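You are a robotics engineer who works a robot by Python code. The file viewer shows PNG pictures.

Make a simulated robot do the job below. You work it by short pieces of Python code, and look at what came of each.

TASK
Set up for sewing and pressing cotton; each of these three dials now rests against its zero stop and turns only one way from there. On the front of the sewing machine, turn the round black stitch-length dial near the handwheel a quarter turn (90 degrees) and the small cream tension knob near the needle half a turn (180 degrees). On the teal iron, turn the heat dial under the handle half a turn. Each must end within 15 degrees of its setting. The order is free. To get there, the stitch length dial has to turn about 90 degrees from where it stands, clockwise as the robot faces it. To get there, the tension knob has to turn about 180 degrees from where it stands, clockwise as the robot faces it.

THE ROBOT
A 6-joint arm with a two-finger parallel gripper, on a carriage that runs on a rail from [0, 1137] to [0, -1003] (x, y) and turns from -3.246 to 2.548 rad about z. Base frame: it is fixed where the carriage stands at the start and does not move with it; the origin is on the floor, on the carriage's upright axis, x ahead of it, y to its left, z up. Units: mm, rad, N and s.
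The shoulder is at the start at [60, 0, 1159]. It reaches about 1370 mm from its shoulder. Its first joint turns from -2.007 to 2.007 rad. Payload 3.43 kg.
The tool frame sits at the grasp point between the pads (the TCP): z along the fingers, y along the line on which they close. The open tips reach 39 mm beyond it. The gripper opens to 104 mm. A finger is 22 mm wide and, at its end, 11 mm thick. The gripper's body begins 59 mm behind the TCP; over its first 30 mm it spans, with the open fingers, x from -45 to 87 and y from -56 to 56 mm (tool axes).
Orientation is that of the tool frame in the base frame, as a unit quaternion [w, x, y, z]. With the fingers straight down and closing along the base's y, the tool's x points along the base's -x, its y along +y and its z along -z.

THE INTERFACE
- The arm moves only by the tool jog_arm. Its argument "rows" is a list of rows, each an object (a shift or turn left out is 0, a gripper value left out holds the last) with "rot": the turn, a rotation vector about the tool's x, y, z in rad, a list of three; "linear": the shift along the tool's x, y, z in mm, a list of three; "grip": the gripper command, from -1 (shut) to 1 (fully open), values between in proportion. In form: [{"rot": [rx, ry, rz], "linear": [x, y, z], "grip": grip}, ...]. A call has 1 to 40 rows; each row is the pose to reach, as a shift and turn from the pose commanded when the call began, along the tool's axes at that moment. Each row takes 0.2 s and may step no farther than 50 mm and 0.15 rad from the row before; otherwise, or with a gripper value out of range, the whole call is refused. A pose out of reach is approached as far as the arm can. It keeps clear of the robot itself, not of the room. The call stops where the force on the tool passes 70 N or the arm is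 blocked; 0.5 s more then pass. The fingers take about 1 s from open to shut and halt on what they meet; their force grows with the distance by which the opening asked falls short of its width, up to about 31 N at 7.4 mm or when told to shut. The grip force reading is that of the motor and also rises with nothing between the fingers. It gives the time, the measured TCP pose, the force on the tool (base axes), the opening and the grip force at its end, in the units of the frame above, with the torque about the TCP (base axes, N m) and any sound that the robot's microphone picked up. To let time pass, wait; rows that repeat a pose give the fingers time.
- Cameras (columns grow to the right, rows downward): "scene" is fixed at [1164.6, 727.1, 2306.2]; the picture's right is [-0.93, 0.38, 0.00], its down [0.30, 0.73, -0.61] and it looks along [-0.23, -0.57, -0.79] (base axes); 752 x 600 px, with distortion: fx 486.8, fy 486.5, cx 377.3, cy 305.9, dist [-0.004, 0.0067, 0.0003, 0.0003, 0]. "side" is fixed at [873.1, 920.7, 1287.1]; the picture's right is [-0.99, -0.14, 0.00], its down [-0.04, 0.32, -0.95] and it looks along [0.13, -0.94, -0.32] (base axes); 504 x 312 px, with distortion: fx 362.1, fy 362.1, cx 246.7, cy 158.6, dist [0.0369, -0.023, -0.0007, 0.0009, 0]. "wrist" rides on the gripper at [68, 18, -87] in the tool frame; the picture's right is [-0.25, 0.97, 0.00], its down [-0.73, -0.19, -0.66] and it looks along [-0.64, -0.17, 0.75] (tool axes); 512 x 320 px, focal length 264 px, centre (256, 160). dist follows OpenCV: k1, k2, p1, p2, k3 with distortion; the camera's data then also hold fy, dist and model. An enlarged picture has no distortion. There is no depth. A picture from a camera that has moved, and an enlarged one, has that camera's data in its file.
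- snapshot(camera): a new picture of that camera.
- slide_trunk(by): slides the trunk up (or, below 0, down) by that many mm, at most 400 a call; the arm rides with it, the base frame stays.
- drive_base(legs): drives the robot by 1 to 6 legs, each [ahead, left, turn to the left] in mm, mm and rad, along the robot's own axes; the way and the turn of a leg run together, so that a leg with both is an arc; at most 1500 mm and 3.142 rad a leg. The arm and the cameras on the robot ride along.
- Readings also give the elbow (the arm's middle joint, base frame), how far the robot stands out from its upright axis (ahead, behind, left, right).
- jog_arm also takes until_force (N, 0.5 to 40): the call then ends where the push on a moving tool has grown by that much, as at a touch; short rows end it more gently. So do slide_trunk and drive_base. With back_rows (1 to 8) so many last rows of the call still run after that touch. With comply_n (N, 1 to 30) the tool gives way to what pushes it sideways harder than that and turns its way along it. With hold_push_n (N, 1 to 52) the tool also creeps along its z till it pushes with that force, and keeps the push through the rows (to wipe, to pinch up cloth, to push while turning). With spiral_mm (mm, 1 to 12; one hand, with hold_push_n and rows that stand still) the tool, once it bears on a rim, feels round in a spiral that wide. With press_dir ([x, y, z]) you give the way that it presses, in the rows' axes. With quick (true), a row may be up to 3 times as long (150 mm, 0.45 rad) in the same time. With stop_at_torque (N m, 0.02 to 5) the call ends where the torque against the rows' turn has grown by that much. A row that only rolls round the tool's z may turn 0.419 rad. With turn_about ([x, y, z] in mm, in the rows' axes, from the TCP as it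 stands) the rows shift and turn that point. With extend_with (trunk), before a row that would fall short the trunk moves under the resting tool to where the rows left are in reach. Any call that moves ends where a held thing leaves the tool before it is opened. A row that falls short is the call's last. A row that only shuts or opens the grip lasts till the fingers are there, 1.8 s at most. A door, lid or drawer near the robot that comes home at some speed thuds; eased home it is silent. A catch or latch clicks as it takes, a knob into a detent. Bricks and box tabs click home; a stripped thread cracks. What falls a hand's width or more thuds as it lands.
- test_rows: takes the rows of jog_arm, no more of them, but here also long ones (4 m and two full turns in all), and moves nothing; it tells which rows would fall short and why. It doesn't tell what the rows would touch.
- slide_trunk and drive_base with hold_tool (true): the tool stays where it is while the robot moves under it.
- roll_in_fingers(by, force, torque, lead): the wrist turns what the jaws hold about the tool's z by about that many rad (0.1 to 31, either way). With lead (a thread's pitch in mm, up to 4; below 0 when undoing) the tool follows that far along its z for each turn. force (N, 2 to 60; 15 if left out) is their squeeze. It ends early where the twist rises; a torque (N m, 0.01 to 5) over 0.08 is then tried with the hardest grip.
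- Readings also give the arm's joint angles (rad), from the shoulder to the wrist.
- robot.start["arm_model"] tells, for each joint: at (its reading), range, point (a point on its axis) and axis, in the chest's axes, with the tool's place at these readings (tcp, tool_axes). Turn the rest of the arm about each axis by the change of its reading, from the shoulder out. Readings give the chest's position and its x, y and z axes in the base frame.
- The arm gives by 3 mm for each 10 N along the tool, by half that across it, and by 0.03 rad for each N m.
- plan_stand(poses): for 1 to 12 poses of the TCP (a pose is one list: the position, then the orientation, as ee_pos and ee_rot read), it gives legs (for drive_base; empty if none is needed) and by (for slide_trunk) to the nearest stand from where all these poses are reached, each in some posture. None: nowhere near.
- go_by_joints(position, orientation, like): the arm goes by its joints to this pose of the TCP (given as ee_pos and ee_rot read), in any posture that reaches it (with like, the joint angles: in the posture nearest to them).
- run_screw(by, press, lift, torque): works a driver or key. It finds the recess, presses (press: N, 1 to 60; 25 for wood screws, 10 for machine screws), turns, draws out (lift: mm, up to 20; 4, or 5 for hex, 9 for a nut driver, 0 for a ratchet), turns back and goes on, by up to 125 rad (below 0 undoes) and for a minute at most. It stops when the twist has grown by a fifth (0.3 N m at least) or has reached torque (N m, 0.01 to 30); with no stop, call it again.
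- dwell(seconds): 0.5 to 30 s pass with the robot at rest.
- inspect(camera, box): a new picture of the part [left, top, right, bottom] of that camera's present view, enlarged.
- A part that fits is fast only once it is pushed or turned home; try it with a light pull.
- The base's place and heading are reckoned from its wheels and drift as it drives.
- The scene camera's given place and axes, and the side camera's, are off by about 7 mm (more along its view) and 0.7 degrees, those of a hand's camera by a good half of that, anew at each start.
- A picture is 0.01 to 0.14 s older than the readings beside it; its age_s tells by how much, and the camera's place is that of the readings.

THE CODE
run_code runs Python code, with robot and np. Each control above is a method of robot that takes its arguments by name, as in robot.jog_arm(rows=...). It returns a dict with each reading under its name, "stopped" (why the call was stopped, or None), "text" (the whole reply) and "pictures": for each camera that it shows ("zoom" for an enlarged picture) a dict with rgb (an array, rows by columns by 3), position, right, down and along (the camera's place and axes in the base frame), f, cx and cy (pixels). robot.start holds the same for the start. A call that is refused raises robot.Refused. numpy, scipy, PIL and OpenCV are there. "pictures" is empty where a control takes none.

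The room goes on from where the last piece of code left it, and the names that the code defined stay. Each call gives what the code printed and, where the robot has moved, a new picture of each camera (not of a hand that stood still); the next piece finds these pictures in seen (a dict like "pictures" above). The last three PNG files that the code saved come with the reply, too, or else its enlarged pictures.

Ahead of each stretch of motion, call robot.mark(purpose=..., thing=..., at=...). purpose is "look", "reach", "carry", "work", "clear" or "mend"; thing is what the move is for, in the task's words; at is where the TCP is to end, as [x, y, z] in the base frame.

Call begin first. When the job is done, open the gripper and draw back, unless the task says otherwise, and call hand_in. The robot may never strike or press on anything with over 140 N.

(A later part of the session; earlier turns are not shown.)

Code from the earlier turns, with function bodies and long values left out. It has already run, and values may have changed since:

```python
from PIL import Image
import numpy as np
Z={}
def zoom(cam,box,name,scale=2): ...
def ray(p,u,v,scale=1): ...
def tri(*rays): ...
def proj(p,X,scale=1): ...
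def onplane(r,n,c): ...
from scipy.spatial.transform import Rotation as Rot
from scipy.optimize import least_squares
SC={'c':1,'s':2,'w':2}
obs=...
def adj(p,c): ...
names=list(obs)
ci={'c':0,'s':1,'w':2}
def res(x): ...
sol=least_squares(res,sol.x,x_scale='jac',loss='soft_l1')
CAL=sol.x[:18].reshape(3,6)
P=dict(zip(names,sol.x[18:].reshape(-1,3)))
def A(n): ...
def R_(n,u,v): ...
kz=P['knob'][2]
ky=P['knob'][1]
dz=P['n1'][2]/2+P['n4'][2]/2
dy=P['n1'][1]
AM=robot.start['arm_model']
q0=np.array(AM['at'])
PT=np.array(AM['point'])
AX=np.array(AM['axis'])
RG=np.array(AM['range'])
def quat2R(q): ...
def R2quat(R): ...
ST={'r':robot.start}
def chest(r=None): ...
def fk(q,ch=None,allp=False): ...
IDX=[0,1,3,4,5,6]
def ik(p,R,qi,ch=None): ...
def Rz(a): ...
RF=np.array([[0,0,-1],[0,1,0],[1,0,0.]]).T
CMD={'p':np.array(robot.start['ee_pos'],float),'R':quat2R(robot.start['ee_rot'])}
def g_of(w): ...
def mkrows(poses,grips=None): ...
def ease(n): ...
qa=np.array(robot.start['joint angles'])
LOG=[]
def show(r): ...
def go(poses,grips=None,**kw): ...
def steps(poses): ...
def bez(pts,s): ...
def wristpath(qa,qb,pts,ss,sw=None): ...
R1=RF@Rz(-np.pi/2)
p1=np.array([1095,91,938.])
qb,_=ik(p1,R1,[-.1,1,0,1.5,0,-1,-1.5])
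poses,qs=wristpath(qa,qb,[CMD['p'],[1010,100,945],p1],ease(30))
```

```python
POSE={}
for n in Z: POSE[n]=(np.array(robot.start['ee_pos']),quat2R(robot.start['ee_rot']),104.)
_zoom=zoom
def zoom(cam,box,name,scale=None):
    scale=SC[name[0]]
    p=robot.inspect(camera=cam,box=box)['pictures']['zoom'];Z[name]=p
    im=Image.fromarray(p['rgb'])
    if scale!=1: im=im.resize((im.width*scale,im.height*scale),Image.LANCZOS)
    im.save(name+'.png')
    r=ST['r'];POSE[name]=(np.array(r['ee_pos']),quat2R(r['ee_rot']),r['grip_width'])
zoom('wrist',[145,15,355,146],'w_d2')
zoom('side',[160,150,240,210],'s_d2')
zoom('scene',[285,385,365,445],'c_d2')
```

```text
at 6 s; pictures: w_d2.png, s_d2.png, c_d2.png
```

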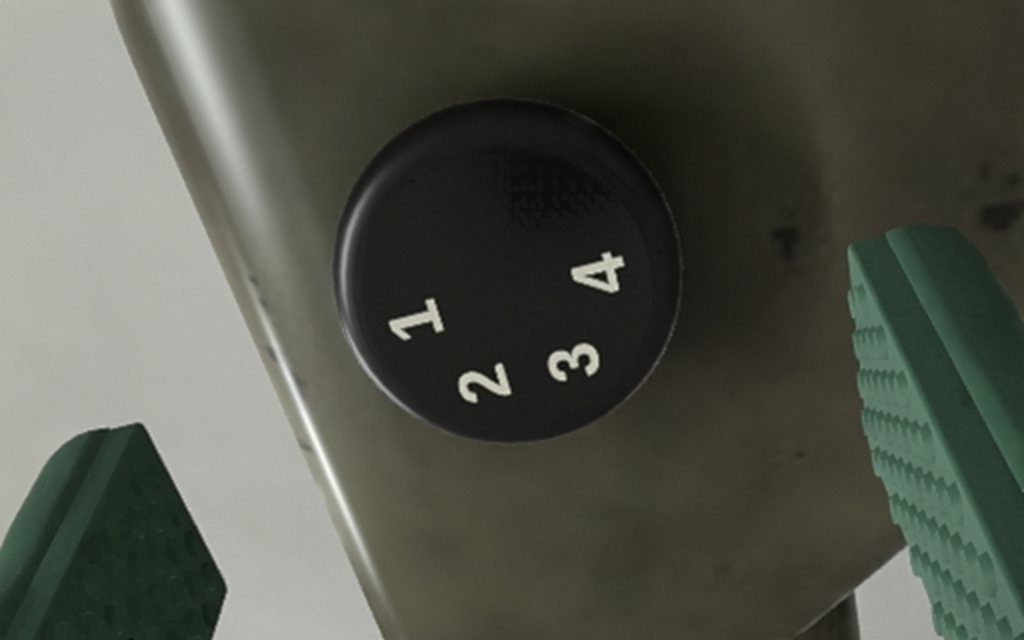

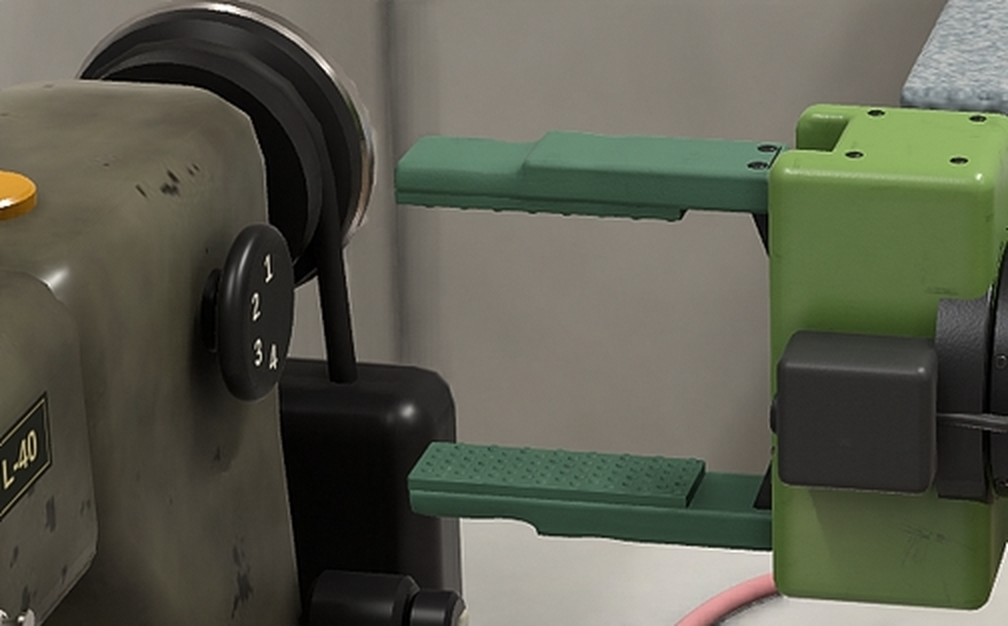

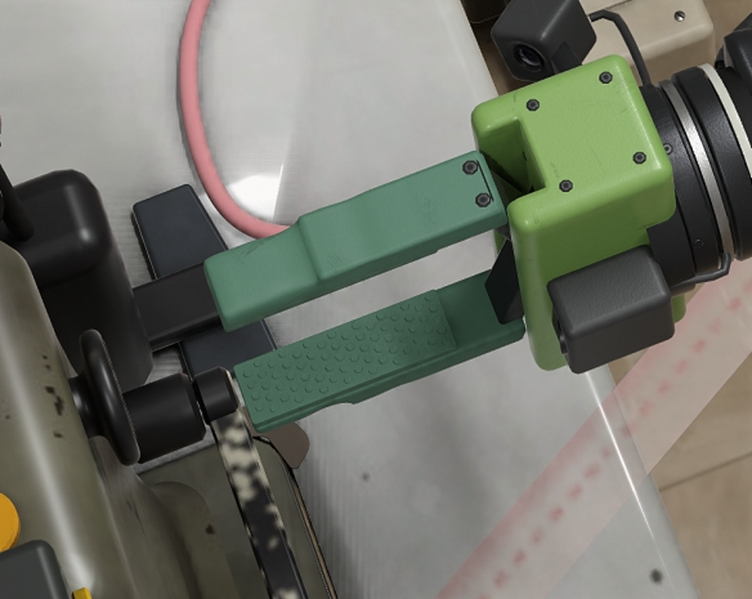

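```python
for k in ['g1','g2','g3','g4','f1','f2','tip']: obs.pop(k,None)
obs['n1'].append(('w_d2',417,320));obs['n2'].append(('w_d2',485,384));obs['n3'].append(('w_d2',574,362));obs['n4'].append(('w_d2',599,273))
# tool points: (image,u,v,kind,sx,sy)
tobs=[('w_d2',141,423,'pad',1,-1),('w_d2',227,589,'pad',-1,-1),('w_d2',848,247,'pad',1,1),
('s_d2',431,443,'pad',1,1),('s_d2',409,478,'pad',-1,1),('s_d2',396,204,'pad',-1,-1),('c_d2',234,366,'pad',1,1),('c_d2',255,425,'pad',-1,1),
('w_left',521,98,'pad',1,1),('w_left',521,232,'pad',-1,1),
('s_d2',876,113,'sf',1,-1),('s_d2',977,118,'sb',1,-1),('s_d2',854,155,'sf',-1,-1),('s_d2',959,160,'sb',-1,-1),
('c_d2',533,104,'sf',1,-1),('c_d2',606,77,'sb',1,-1),('c_d2',566,186,'sf',-1,-1),('c_d2',639,157,'sb',-1,-1),
('s_grip',410,261,'sb',-1,1),('s_grip',479,261,'sb',1,1),('s_grip',410,319,'sf',-1,1),('s_grip',478,320,'sf',1,1),
('c_grip',338,425,'sb',-1,1),('c_grip',401,401,'sb',1,1),('c_grip',338,450,'sf',-1,1),('c_grip',400,426,'sf',1,1)]
def camadj(n,C):
    c=C[ci[n[0]]]
    if n[0]=='w':
        R=POSE[n][1];c=np.r_[R@c[:3],R@c[3:]]
    return adj(Z[n],c)
G0=np.array([11,0,39,15,56,-79,-104.]);GS=np.array([.5,.5,.7,1,1,2,2])
def tpt(n,kind,sx,sy,G):
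    p,R,w=POSE[n]
    l={'pad':[sx*G[0],sy*(w/2+G[1]),G[2]],'sf':[sx*G[3],sy*G[4],G[5]],'sb':[sx*G[3],sy*G[4],G[6]]}[kind]
    return p+R@np.array(l)
def BA(pr=True):
    global CAL,P,G
    names=list(obs)
    X0=np.array([tri(*[ray(Z[n],u,v,SC[n[0]]) for n,u,v in obs[k]])[0] for k in names])
    lab=[]
    def res(x):
        C=x[:18].reshape(3,6);G=x[18:25];X=x[25:].reshape(-1,3);r=[];lab.clear()
        used={o[0] for k in names for o in obs[k]}|{t[0] for t in tobs}
        cams={n:camadj(n,C) for n in used}
        for i,k in enumerate(names):
            for n,u,v in obs[k]:
                r+=list((proj(cams[n],X[i],SC[n[0]])-[u,v])/(2.5 if n[0]=='w' else 1.5));lab.extend([(k,n)]*2)
        for n,u,v,kind,sx,sy in tobs:
            r+=list((proj(cams[n],tpt(n,kind,sx,sy,G),SC[n[0]])-[u,v])/2);lab.extend([(kind,n,sx,sy)]*2)
        for j,s in enumerate([1,1,.55]):
            r+=list(C[j,:3]/(5*s))+list(C[j,3:]/(0.008*s))
        r+=list((G-G0)/GS)
        P=dict(zip(names,X))
        r+=[(P['sc1'][2]-P['sc2'][2])/1,(P['sc3'][2]-P['sc2'][2])/1,(P['thr'][2]-P['spot'][2])/1]
        return np.array(r)
    s=least_squares(res,np.r_[np.zeros(18),G0,X0.ravel()],x_scale='jac',max_nfev=30)
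    s=least_squares(res,s.x,x_scale='jac',loss='soft_l1',max_nfev=20)
    CAL=s.x[:18].reshape(3,6);G=s.x[18:25];P=dict(zip(names,s.x[25:].reshape(-1,3)))
    print(CAL,G,[(l,round(f,1)) for l,f in zip(lab,s.fun) if abs(f)>2])
    if pr:
        for k in P:print(k,P[k].round(1))
def A(n): return camadj(n,CAL)
BA()
def fitcircle(n,pix,axis,c):
    pts=np.array([onplane(R_(n,*q),np.eye(3)[axis],c) for q in pix]);o=[i for i in range(3) if i!=axis];q=pts[:,o]
    s=least_squares(lambda x:np.linalg.norm(q-x[:2],axis=1)-x[2],np.r_[q.mean(0),15]);return s.x.round(2),s.fun.round(1)
for x in [1165,1166,1167,1168]:
    print(x,fitcircle('w_d2',[(333,268),(507,97),(682,268),(510,443),(385,147),(630,146),(632,392),(386,393)],0,x))
```

```text
[[-4.5497  1.0408  2.135   0.0115 -0.016  -0.0088]
 [-2.4583  2.2419 -0.0573 -0.009   0.0054  0.003 ]
 [-6.3874  2.0989  0.3539 -0.0034  0.0011 -0.0004]] [  10.7481    0.9192   33.8888   15.0883   55.8835  -78.7697 -103.45  ] [(('ybtn', 'w_dial'), np.float64(-2.6)), (('pad', 'w_left', 1, 1), np.float64(5.9)), (('pad', 'w_left', -1, 1), np.float64(6.4)), (('pad', 'w_left', -1, 1), np.float64(2.3))]
n1 [1165.9   91.8  951.1]
n2 [1165.9  102.4  945.2]
n3 [1165.8  102.3  933.2]
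n4 [1165.9   91.8  927.4]
orange [1217.3  137.3  985.3]
ybtn [1192.8  193.3 1027.8]
blue [1095.9  205.   760.4]
pink [1015.    30.2  762.4]
r1 [941.   41.8 758.6]
r2 [926.7  64.8 755.6]
thr [1091.9  281.1  758.2]
pin [1174.3  368.3  966.7]
knob [1150.6  399.8  859.6]
idial [  763.7 -1357.1   914.7]
ibtn [  708.2 -1350.3   977.6]
p1 [  898.4 -1287.9   829.5]
p2 [  589.8 -1285.3   829.3]
p3 [  590.1 -1429.5   831.8]
sc1 [  890.9 -1291.1   832.8]
sc2 [  597.5 -1290.    832.2]
sc3 [  597.  -1423.8   832.2]
tc [  533.  -1519.1   826.2]
spot [1013.9  145.4  758.1]
1165 (array([ 90.07, 938.48,  21.68]), array([-0.2,  0.2, -0.2,  0.2, -0.1,  0.2, -0.1,  0.1]))
1166 (array([ 90.47, 938.59,  21.79]), array([-0.2,  0.2, -0.2,  0.2, -0.1,  0.2, -0.1,  0.1]))
1167 (array([ 90.87, 938.74,  21.96]), array([-0.2,  0.2, -0.2,  0.2, -0.2,  0.2, -0.2,  0.1]))
1168 (array([ 91.24, 938.87,  22.1 ]), array([-0.2,  0.2, -0.3,  0.2, -0.1,  0.2, -0.1,  0.1]))
at 6 s; pictures: none, as the robot has not moved
```

```python
def tl(n,X): p,R,w=POSE[n];return (R.T@(X-p)).round(1)
for a,b in [((767,149),(470,167)),((758,165),(483,200)),((876,113),(533,104)),((854,155),(566,186)),((431,443),(234,366)),((409,478),(255,425)),((704,461),(438,290)),((687,499),(458,349))]:
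    X,e=tri(R_('s_d2',*a),R_('c_d2',*b));print('now',tl('s_d2',X),e)
for a,b in [((426,394),(362,492)),((454,395),(384,484)),((410,319),(338,450)),((478,320),(400,426)),((441.5,583),(376,557))]:
    X,e=tri(R_('s_grip',*a),R_('c_grip',*b));print('start',tl('s_grip',X),e)
```

```text
now [  6.3 -48.5 -53.7] [0.1, 0.1]
now [ -6.  -48.6 -53.9] [0.0, 0.0]
now [ 15.4 -55.8 -78.7] [0.2, 0.2]
now [-15.  -55.6 -78.7] [0.0, 0.0]
now [10.7 36.1 33.8] [0.4, 0.4]
now [-11.1  36.   33.4] [0.1, 0.1]
now [  9.7  35.7 -36.4] [0.4, 0.4]
now [-11.7  36.5 -36.2] [0.2, 0.2]
start [ -7.4  65.2 -47.4] [0.8, 0.8]
start [  4.2  65.2 -47.1] [1.7, 1.7]
start [-15.4  56.  -78.8] [0.2, 0.2]
start [ 14.7  56.1 -79. ] [0.3, 0.3]
start [-0.2 62.6 39.2] [0.6, 0.6]
at 6 s; pictures: none, as the robot has not moved
```

```python
def tipL(w): return 33.7+0.36*(w-70)/2
def tpt(n,kind,sx,sy,G):
    p,R,w=POSE[n]
    l={'pad':[sx*G[0],sy*(w/2+G[1]),G[2]-0.18*(104-w)],'sf':[sx*G[3],sy*G[4],G[5]],'sb':[sx*G[3],sy*G[4],G[6]]}[kind]
    return p+R@np.array(l)
G0[1]=0.8
obs['spotA']=[('w_d2',787,243),('w_dial',440,127),('s_dial',426,453)]
obs['spotB']=[('w_d2',1003,216),('w_dial',447,28),('s_dial',446,553)]
obs['spotC']=[('w_d2',271,351),('w_dial',396,324)]
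BA()
for x in [1168,1169,1170,1171]:
    print(x,fitcircle('w_d2',[(333,268),(507,97),(682,268),(510,443),(385,147),(630,146),(632,392),(386,393)],0,x)[0])
dz=P['n1'][2]/2+P['n4'][2]/2
print('dial top view',[onplane(R_('c_dial',*q),[0,0,1],dz) for q in [(303,168),(344,299),(335,230),(308,240),(290,245)]])
```

```text
[[-2.7168  2.6081  0.7925  0.0101 -0.0141 -0.0087]
 [-2.3346  2.1937  0.5246 -0.0091  0.0078  0.003 ]
 [-6.7819  2.5945  0.3075  0.0033  0.0045 -0.0037]] [  10.887     0.7892   39.1563   15.0852   56.3028  -79.3269 -103.9962] [(('spotC', 'w_dial'), np.float64(-22.2)), (('pad', 'w_left', 1, 1), np.float64(-5.5)), (('pad', 'w_left', -1, 1), np.float64(-4.0))]
n1 [1165.3   91.5  951.3]
n2 [1165.3  102.   945.3]
n3 [1165.2  101.9  933.4]
n4 [1165.3   91.4  927.6]
orange [1216.6  137.3  985.2]
ybtn [1192.3  193.3 1027.7]
blue [1095.1  203.4  759.5]
pink [1014.    29.7  762.5]
r1 [940.   41.3 759. ]
r2 [925.6  64.3 756. ]
thr [1091.2  279.5  757.2]
pin [1173.6  368.2  966.7]
knob [1149.7  399.6  859.5]
idial [  762.8 -1359.8   915.5]
ibtn [  707.4 -1352.7   978.7]
p1 [  897.5 -1290.6   829.9]
p2 [  588.6 -1287.8   830.5]
p3 [  588.8 -1432.4   833. ]
sc1 [  890.  -1293.3   833.5]
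sc2 [  596.2 -1292.8   833.2]
sc3 [  595.7 -1426.9   833.3]
tc [  531.6 -1522.4   827.5]
spot [1013.1  143.4  757.1]
spotA [1178.2   98.9  903.8]
spotB [1173.9  100.3  877.5]
spotC [1164.1   90.6  970. ]
1168 [ 91.15 939.23  22.09]
1169 [ 91.56 939.35  22.2 ]
1170 [ 91.96 939.52  22.35]
1171 [ 92.33 939.64  22.49]
dial top view [array([1167.9,   67.4,  939.4]), array([1168.8,  115.5,  939.4]), array([1164.6,   92. ,  939.4]), array([1173.6,   91.9,  939.4]), array([1179.5,   91.2,  939.4])]
at 6 s; pictures: none, as the robot has not moved
```

```python
obs.pop('spotC')
def line(p,R=None,n=8):
    R=CMD['R'] if R is None else R
    rv=Rot.from_matrix(CMD['R'].T@R).as_rotvec();p=np.array(p,float)
    return [(CMD['p']+(p-CMD['p'])*s,CMD['R']@Rot.from_rotvec(rv*s).as_matrix()) for s in ease(n)]
pg=np.array([1143.5,91.5,939.0])
robot.mark(purpose='reach',thing='stitch-length dial',at=pg.tolist())
r=go(line(pg,n=7),[55]*7,until_force=6)
if r['stopped'] is None:
    r=go([(pg,R1)],[36])
zoom('wrist',[145,15,355,146],'w_d3')
zoom('side',[160,150,240,210],'s_d3')
zoom('scene',[285,385,365,445],'c_d3')
```

```text
{'stopped': None, 'time': 9.0, 'ee_pos': [1144.1, 89.9, 938.4], 'ee_rot': [0.5, -0.5, 0.501, -0.5], 'contact_force': [-0.2, -0.4, 0.1], 'ft_torque': [-0.01, -0.02, 0.02], 'grip_width': 54.5, 'grip_force': 0.1, 'joint angles': [-0.105, 1.223, 0.0, 1.55, 0.112, -1.203, -1.611], 'chest position': [-0.4, 0.3, 1159.5]}
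err [ 0.6 -1.6 -0.6] [ 0.001  0.001 -0.001]
{'stopped': None, 'time': 9.8, 'ee_pos': [1144.4, 92.0, 939.5], 'ee_rot': [0.5, -0.5, 0.5, -0.5], 'contact_force': [0.1, -0.1, 4.9], 'ft_torque': [-0.02, 0.14, -0.01], 'grip_width': 44.0, 'grip_force': 24.6, 'joint angles': [-0.105, 1.222, 0.0, 1.548, 0.112, -1.203, -1.611], 'chest position': [-0.6, 0.3, 1159.6]}
err [0.9 0.5 0.5] [-0.  0.  0.]
at 10 s; pictures: scene, wrist, side, w_d3.png, s_d3.png, c_d3.png
```

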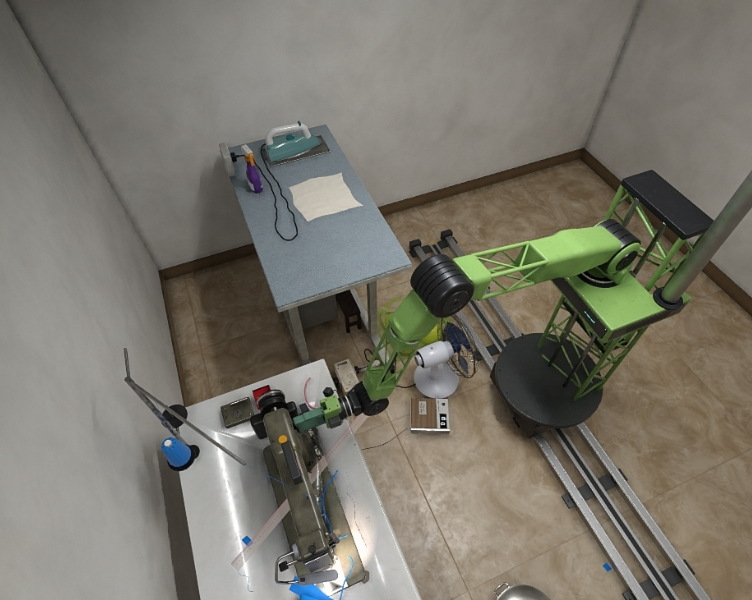

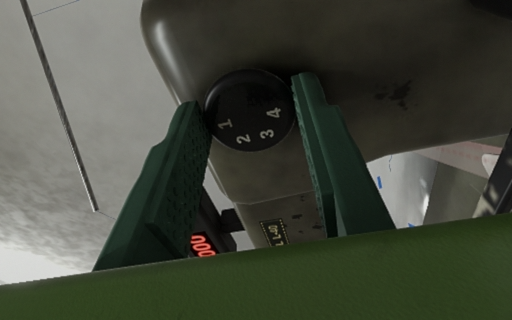

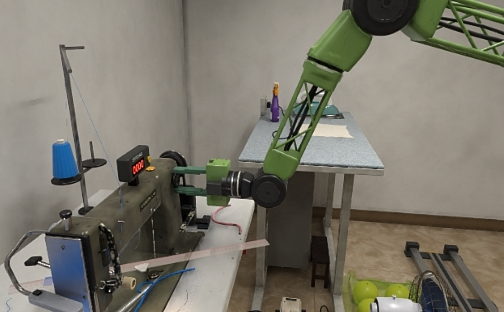

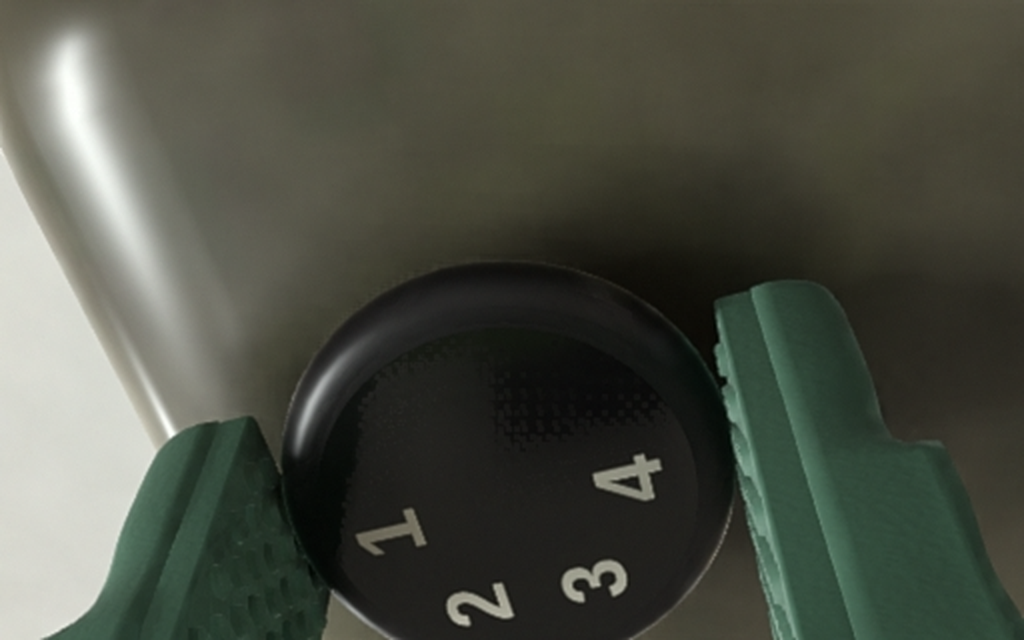

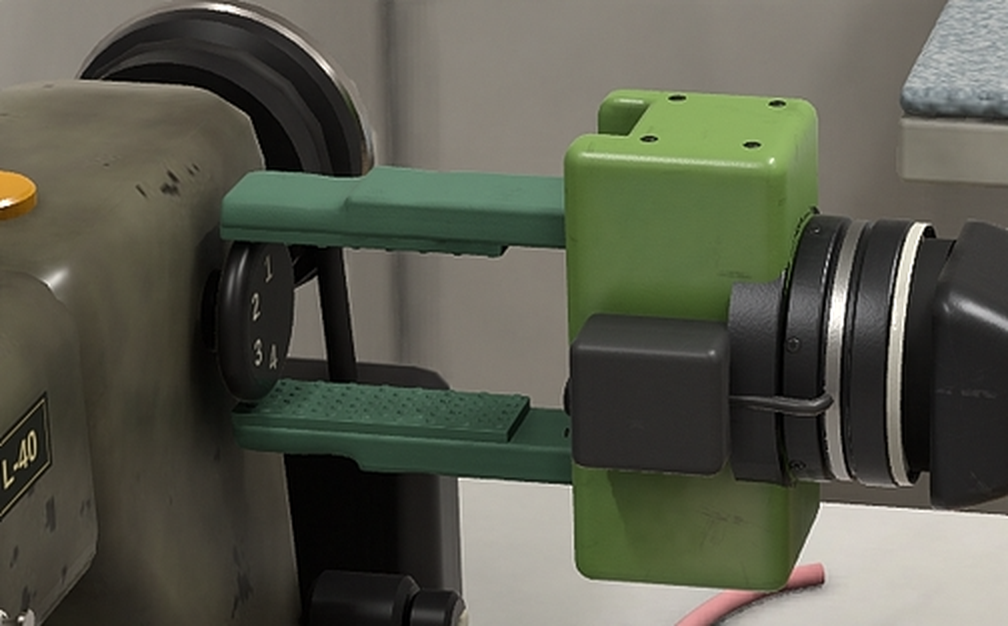

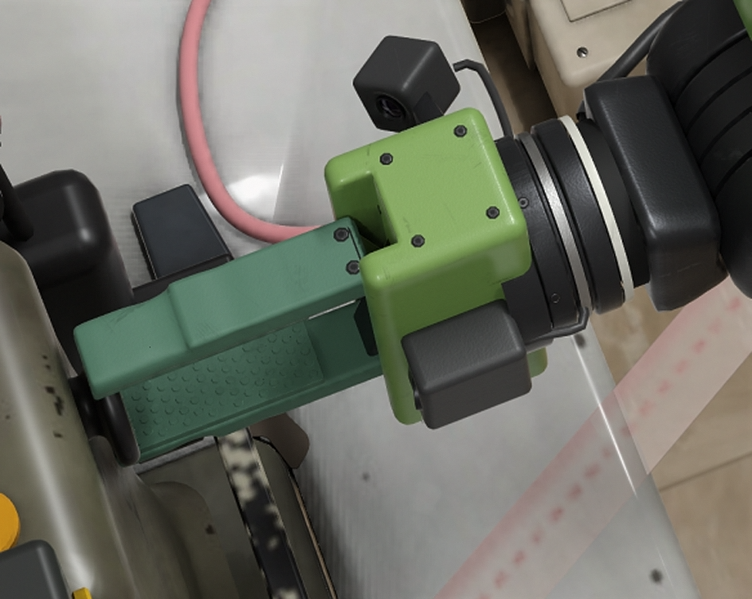

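```python
pg2=np.array([1143.5,91.4,939.4])
robot.mark(purpose='work',thing='stitch-length dial',at=pg2.tolist())
poses=line(pg2,RF,n=11)
poses=[(pg2,R) for p,R in poses]
print(steps(poses))
r=go(poses,stop_at_torque=0.7)
zoom('wrist',[145,45,355,176],'w_d4')
zoom('side',[160,150,240,210],'s_d4')
```

```text
(np.float64(0.4123105625617426), 0.2136094178436337)
{'stopped': None, 'time': 12.3, 'ee_pos': [1144.2, 91.6, 939.9], 'ee_rot': [0.705, 0.0, 0.709, 0.0], 'contact_force': [0.9, 3.0, -1.3], 'ft_torque': [-0.03, 0.06, 0.05], 'grip_width': 44.0, 'grip_force': 25.1, 'joint angles': [-0.105, 1.222, 0.0, 1.55, 0.113, -1.197, -0.04], 'chest position': [-0.3, 0.4, 1159.6]}
err [0.7 0.2 0.5] [0.     0.0057 0.    ]
at 12 s; pictures: scene, wrist, side, w_d4.png, s_d4.png
```

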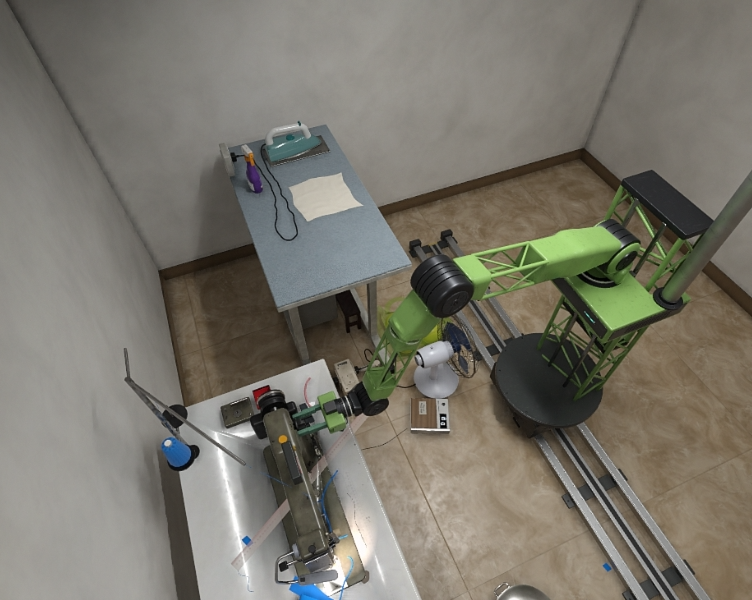

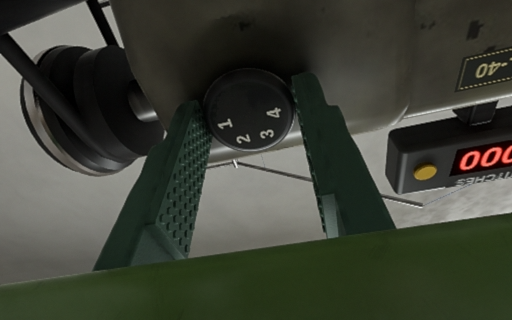

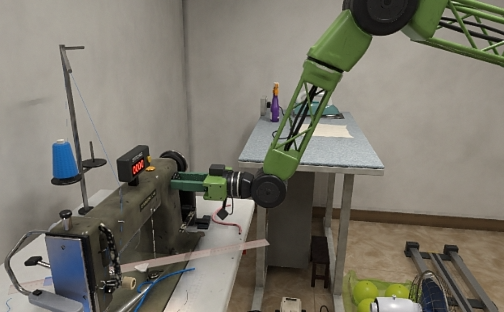

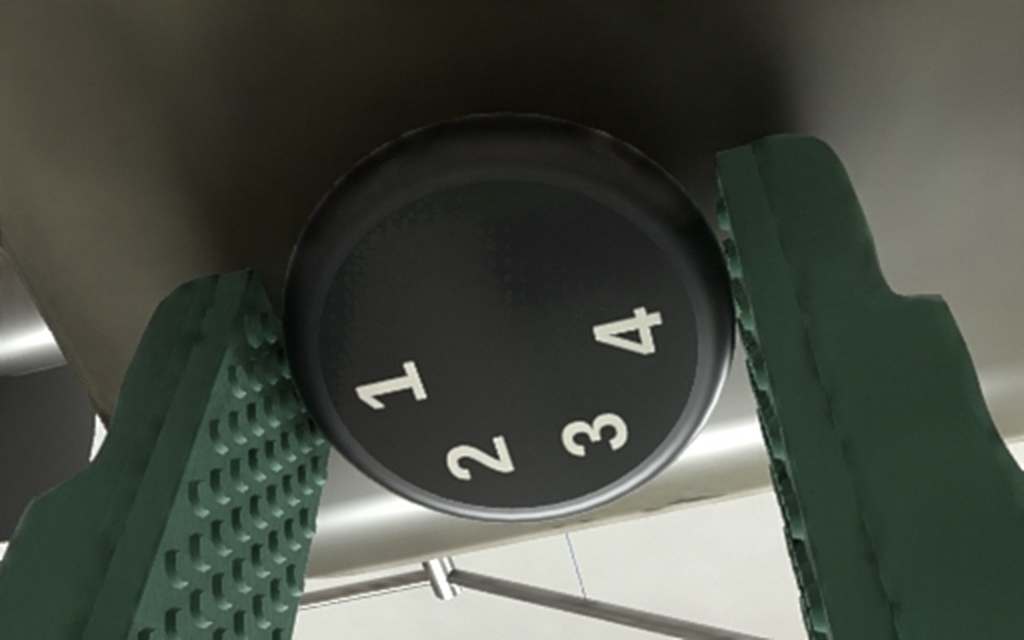

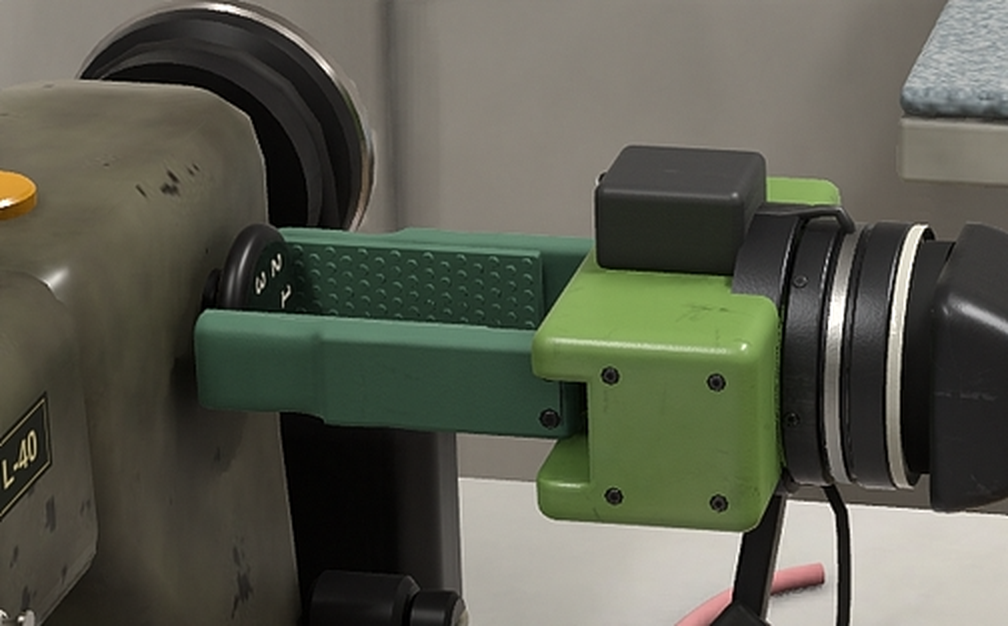

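```python
zoom('side',[190,185,260,229],'s_cam')
zoom('scene',[325,490,410,558],'c_tab')
```

```text
at 12 s; pictures: s_cam.png, c_tab.png
```

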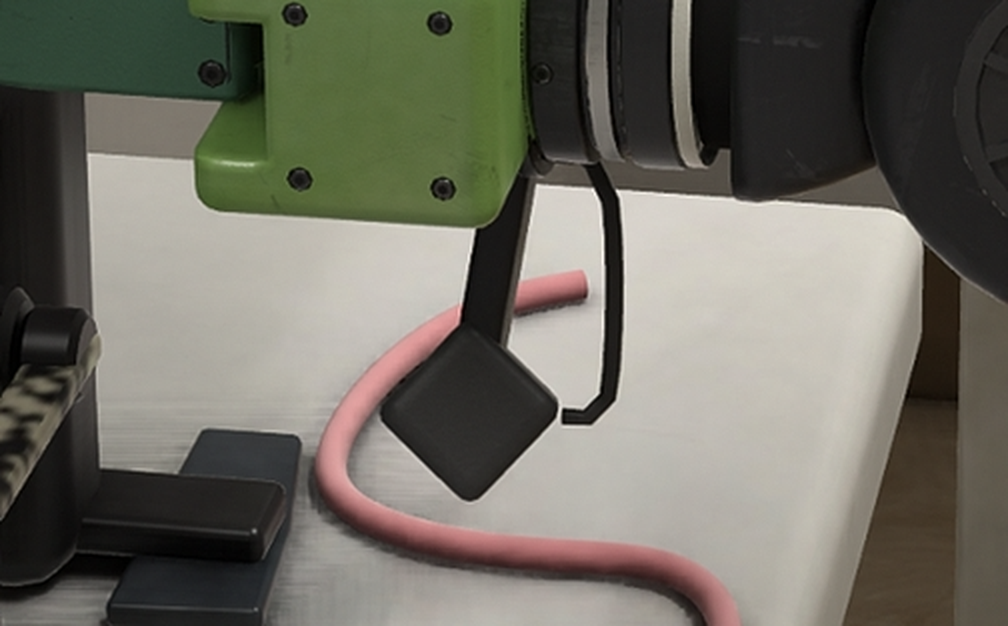

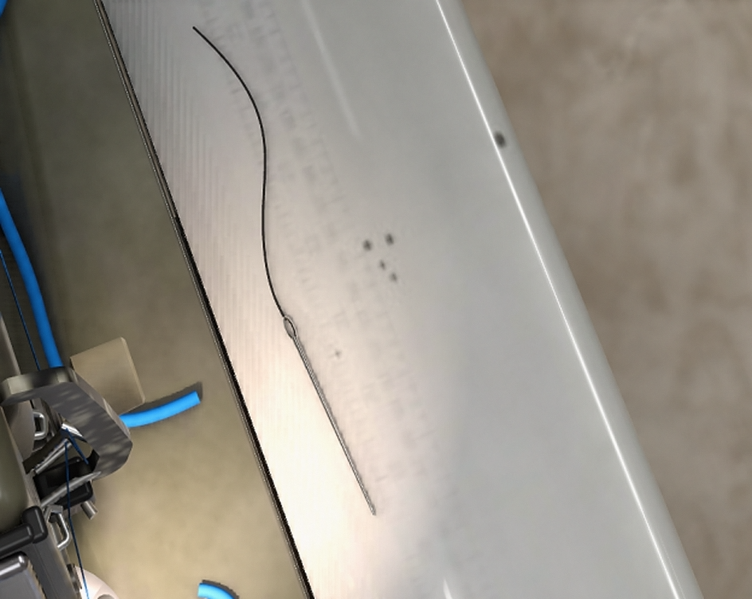

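```python
p,R,w=POSE['s_cam']
lat=R@np.array([-0.2534,0.9673,0]);rad=R@np.array([0.9673,0.2534,0])
for off in [8,11,14]:
    for q in [(470,501),(380,412),(559,410),(470,323)]:
        X=onplane(R_('s_cam',*q),lat,lat@p+off);print(off,q,tl('s_cam',X),round((X-p)@rad,1))
print('needle',[onplane(R_('c_tab',*q),[0,0,1],757.5) for q in [(290,327),(374,514),(500,140),(530,140),(380,255)]])
print('guard',[onplane(R_('s_knob',*q),[0,1,0],y) for y in(420,430) for q in [(425,415),(375,522),(345,30)]])
print('guard top',[onplane(R_('c_knob',*q),[0,0,1],z) for z in(890,) for q in [(444,328),(437,347),(432,296)]])
```

```text
8 (470, 501) [  89.3   31.7 -101.6] 94.4
8 (380, 412) [ 75.   27.9 -84.8] 79.6
8 (559, 410) [  72.5   27.3 -117. ] 77.0
8 (470, 323) [  58.6   23.6 -100.5] 62.6
11 (470, 501) [  87.9   34.4 -102.2] 93.7
11 (380, 412) [ 73.6  30.6 -85.5] 78.9
11 (559, 410) [  71.1   30.  -117.5] 76.3
11 (470, 323) [  57.2   26.3 -101.1] 62.0
14 (470, 501) [  86.4   37.1 -102.8] 93.0
14 (380, 412) [ 72.1  33.4 -86.1] 78.2
14 (559, 410) [  69.7   32.7 -118. ] 75.7
14 (470, 323) [  55.8   29.1 -101.7] 61.3
needle [array([1096. ,  384.6,  757.5]), array([1091.4,  448.8,  757.5]), array([1007.2,  356.5,  757.5]), array([997.6, 360.5, 757.5]), array([1059.5,  375.1,  757.5])]
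guard [array([1160.8,  420. ,  888.4]), array([1174.2,  420. ,  861.7]), array([1167.7,  420. ,  973.1]), array([1155. ,  430. ,  896.3]), array([1168.1,  430. ,  870.2]), array([1161.8,  430. ,  979.3])]
guard top [array([1158. ,  426.9,  890. ]), array([1161.6,  430.9,  890. ]), array([1158.3,  417.5,  890. ])]
at 12 s; pictures: none, as the robot has not moved
```

```python
robot.mark(purpose='clear',thing='stitch-length dial',at=[1100,100,939])
r=go([(pg2,RF)],[53])
p2=np.array([1100,399.4,859.2])
ss=ease(18)
pts=[pg2,[1050,88,940],[1050,110,940],[1040,400,862],p2]
def sm(x): x=np.clip(x,0,1);return x*x*(3-2*x)
poses=[(bez(pts,s),RF@Rz(-np.pi/2*np.clip((s-0.03)/0.97,0,1))) for s in ss]
for p,R in poses: print(p.round(0),(p+R@[88,30,-102]).round(0))
print(steps(poses))
assert steps(poses)[0]<50 and steps(poses)[1]<.15
robot.mark(purpose='reach',thing='tension knob',at=[1134,399.4,859.2])
r=go(poses,[53]*6+[38]*12)
zoom('wrist',[145,30,355,161],'w_k1')
zoom('side',[95,245,185,301],'s_k1')
zoom('scene',[315,495,385,551],'c_k1')
```

```text
{'stopped': None, 'time': 12.9, 'ee_pos': [1142.7, 90.8, 940.5], 'ee_rot': [0.705, 0.001, 0.709, 0.001], 'contact_force': [1.0, 0.5, 0.5], 'ft_torque': [0.03, -0.02, 0.02], 'grip_width': 52.2, 'grip_force': 0.1, 'joint angles': [-0.105, 1.22, 0.0, 1.552, 0.112, -1.197, -0.038], 'chest position': [-0.5, 0.3, 1159.6]}
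err [-0.8 -0.6  1.1] [0.0028 0.0057 0.    ]
[1140.   91.  939.] [1038.  121.  851.]
[1131.   91.  939.] [1029.  121.  851.]
[1119.   92.  939.] [1017.  115.  850.]
[1104.   94.  939.] [1002.  110.  847.]
[1090.  100.  938.] [988. 106. 845.]
[1078.  111.  935.] [976. 107. 843.]
[1068.  131.  931.] [966. 115. 839.]
[1061.  158.  924.] [959. 131. 835.]
[1056.  194.  915.] [954. 155. 831.]
[1055.  235.  905.] [953. 185. 826.]
[1057.  278.  894.] [955. 218. 822.]
[1061.  318.  883.] [959. 250. 820.]
[1068.  352.  874.] [966. 277. 818.]
[1076.  376.  867.] [974. 296. 819.]
[1084.  391.  862.] [982. 307. 822.]
[1092.  398.  860.] [990. 311. 825.]
[1098.  399.  859.] [996. 312. 828.]
[1100.  399.  859.] [998. 311. 829.]
(np.float64(44.35503471947481), 0.13439279590894362)
{'stopped': None, 'time': 15.7, 'ee_pos': [1059.8, 305.3, 887.4], 'ee_rot': [0.6, -0.373, 0.601, -0.374], 'contact_force': [0.0, 0.1, 0.1], 'ft_torque': [0.02, 0.02, 0.01], 'grip_width': 37.6, 'grip_force': 0.1, 'joint angles': [-0.372, 1.274, 0.0, 1.592, 0.387, -1.314, -1.215], 'chest position': [-0.6, 0.2, 1159.6]}
err [-40.2 -94.1  28.2] [ 0.4579  0.     -0.002 ]
at 16 s; pictures: scene, wrist, side, w_k1.png, s_k1.png, c_k1.png
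```

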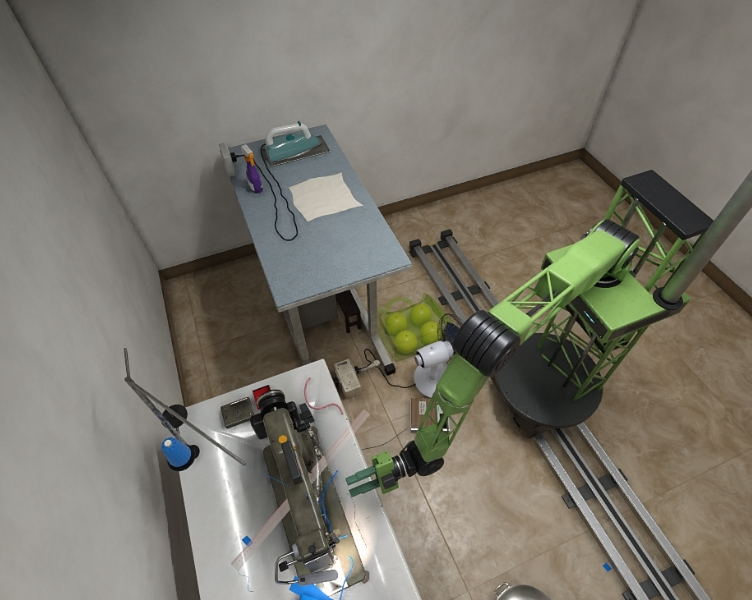

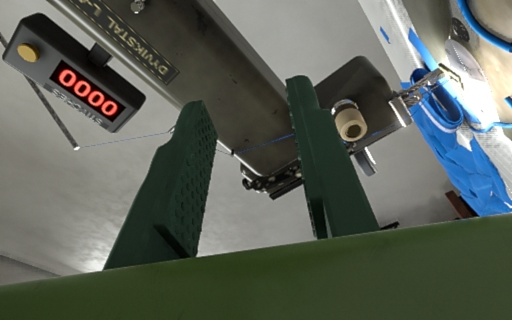

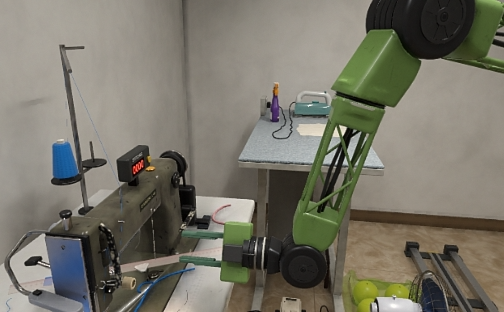

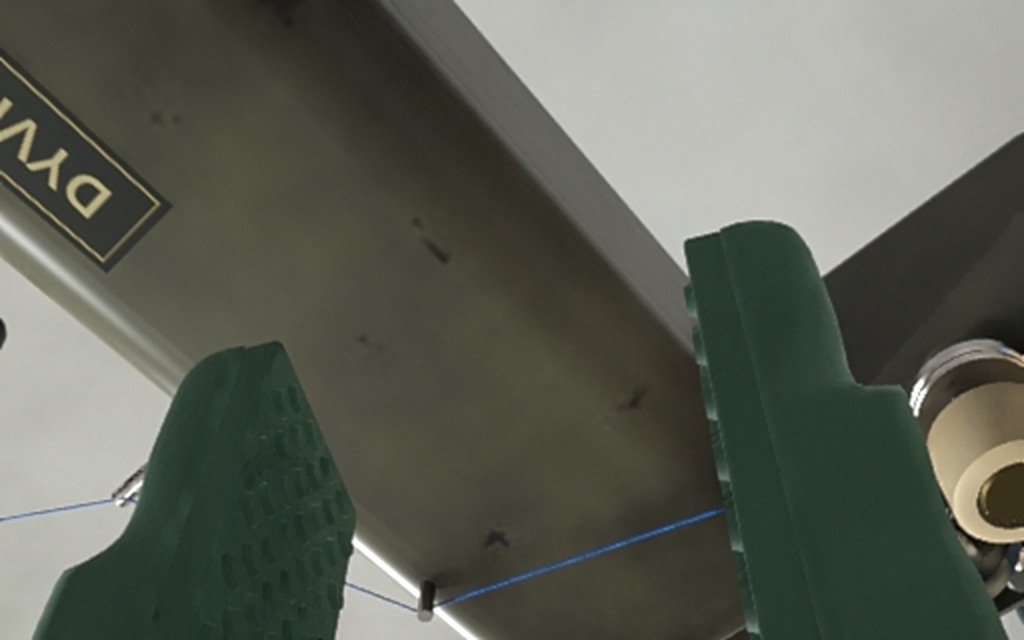

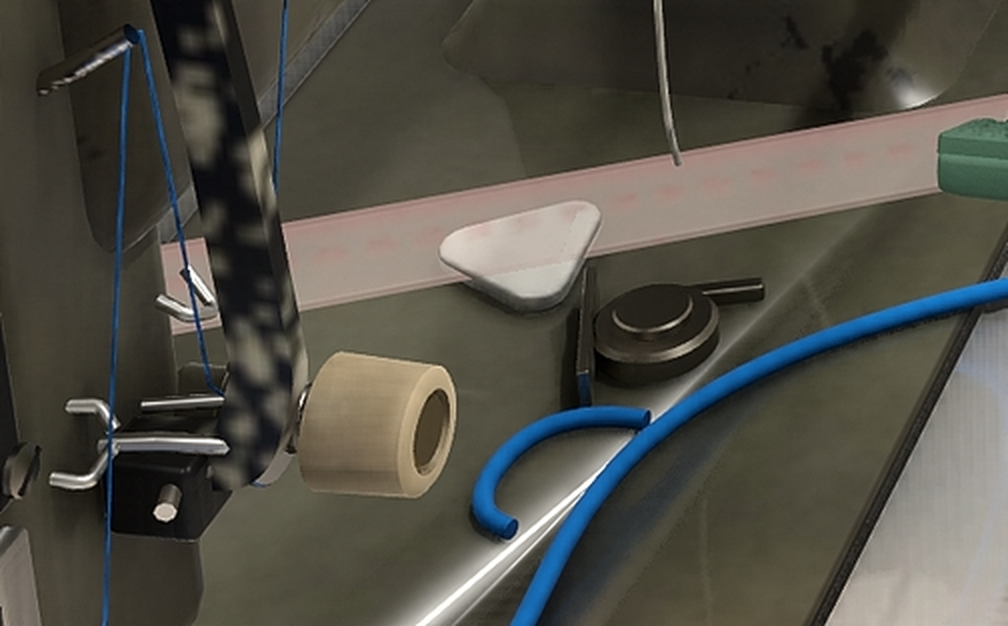

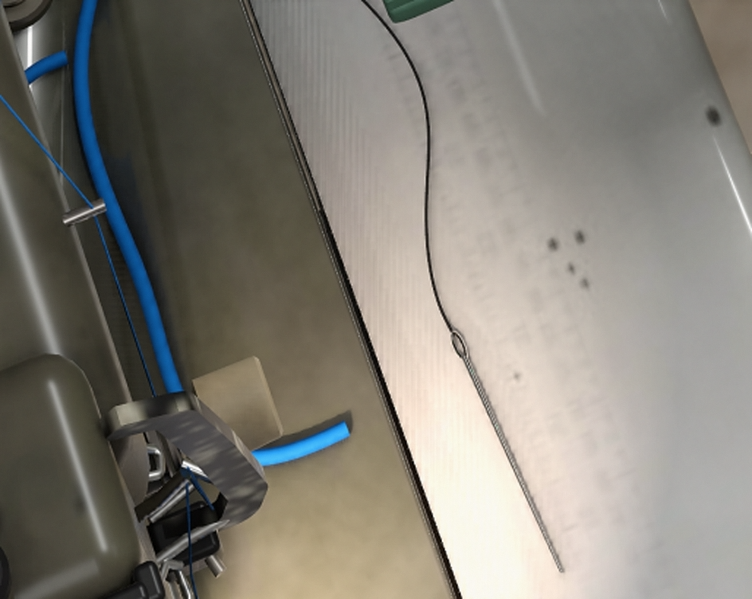

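```python
print(r['text'])
CMD['p'],CMD['R']=np.array(r['ee_pos'],float),quat2R(r['ee_rot'])
pk=np.array([1134,399.4,859.2])
print(robot.test_rows(rows=mkrows(poses[12:]+[(pk,R1),(pk,RF),(pk,RF@Rz(np.pi/2))]))['text'])
print(robot.plan_stand(poses=[list(p)+R2quat(R) for p,R in [(p2,R1),(pk,R1),(pk,RF),(pk,RF@Rz(np.pi/2))]])['text'])
zoom('wrist',[300,70,420,160],'w_k0')
zoom('side',[160,150,240,210],'s_d5')
```

```text
time: 15.7
ee_pos: [1059.8, 305.3, 887.4]
ee_rot: [0.6, -0.373, 0.601, -0.374]
contact_force: [0.0, 0.1, 0.1]
ft_torque: [0.02, 0.02, 0.01]
grip_width: 37.6
grip_force: 0.1
joint angles: [-0.372, 1.274, 0.0, 1.592, 0.387, -1.314, -1.215]
elbow: [686.1, 241.6, 1314.6]
out of reach, approached as far as the arm can: row 12 (row 12: the arm would meet the robot's body; short by 14.0 mm and 0.035 rad)
joints allow a turn about the tool's z of: [4.189, -1.745]
trunk travel left (down, up): [-774.0, 216.0]
robot x, y, heading: [-1.9, -0.9, -0.002]
stands out: [1087.0, 281.0, 1367.0, 1233.0]
chest position: [-0.6, 0.2, 1159.6]
chest axes: [[1.0, -0.0003, 0.0001], [0.0003, 1.0, 0.0], [-0.0001, 0.0, 1.0]]
would fall short: row 1, 2, 3, 4, 5, 6, 7, 8, 9 (row 1: the arm would meet the robot's body; short by 49.0 mm and 0.14 rad; no clear posture reaches the last pose from here; it does with the tool turned by [0.0, 0.367, 0.367] rad about the base axes; with extend_with the robot looks for a place from which the rows are in reach)
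legs: [[0.0, 150.0, 0.0]]
by: -100.0
at 16 s; pictures: scene, wrist, side, w_k0.png, s_d5.png
```

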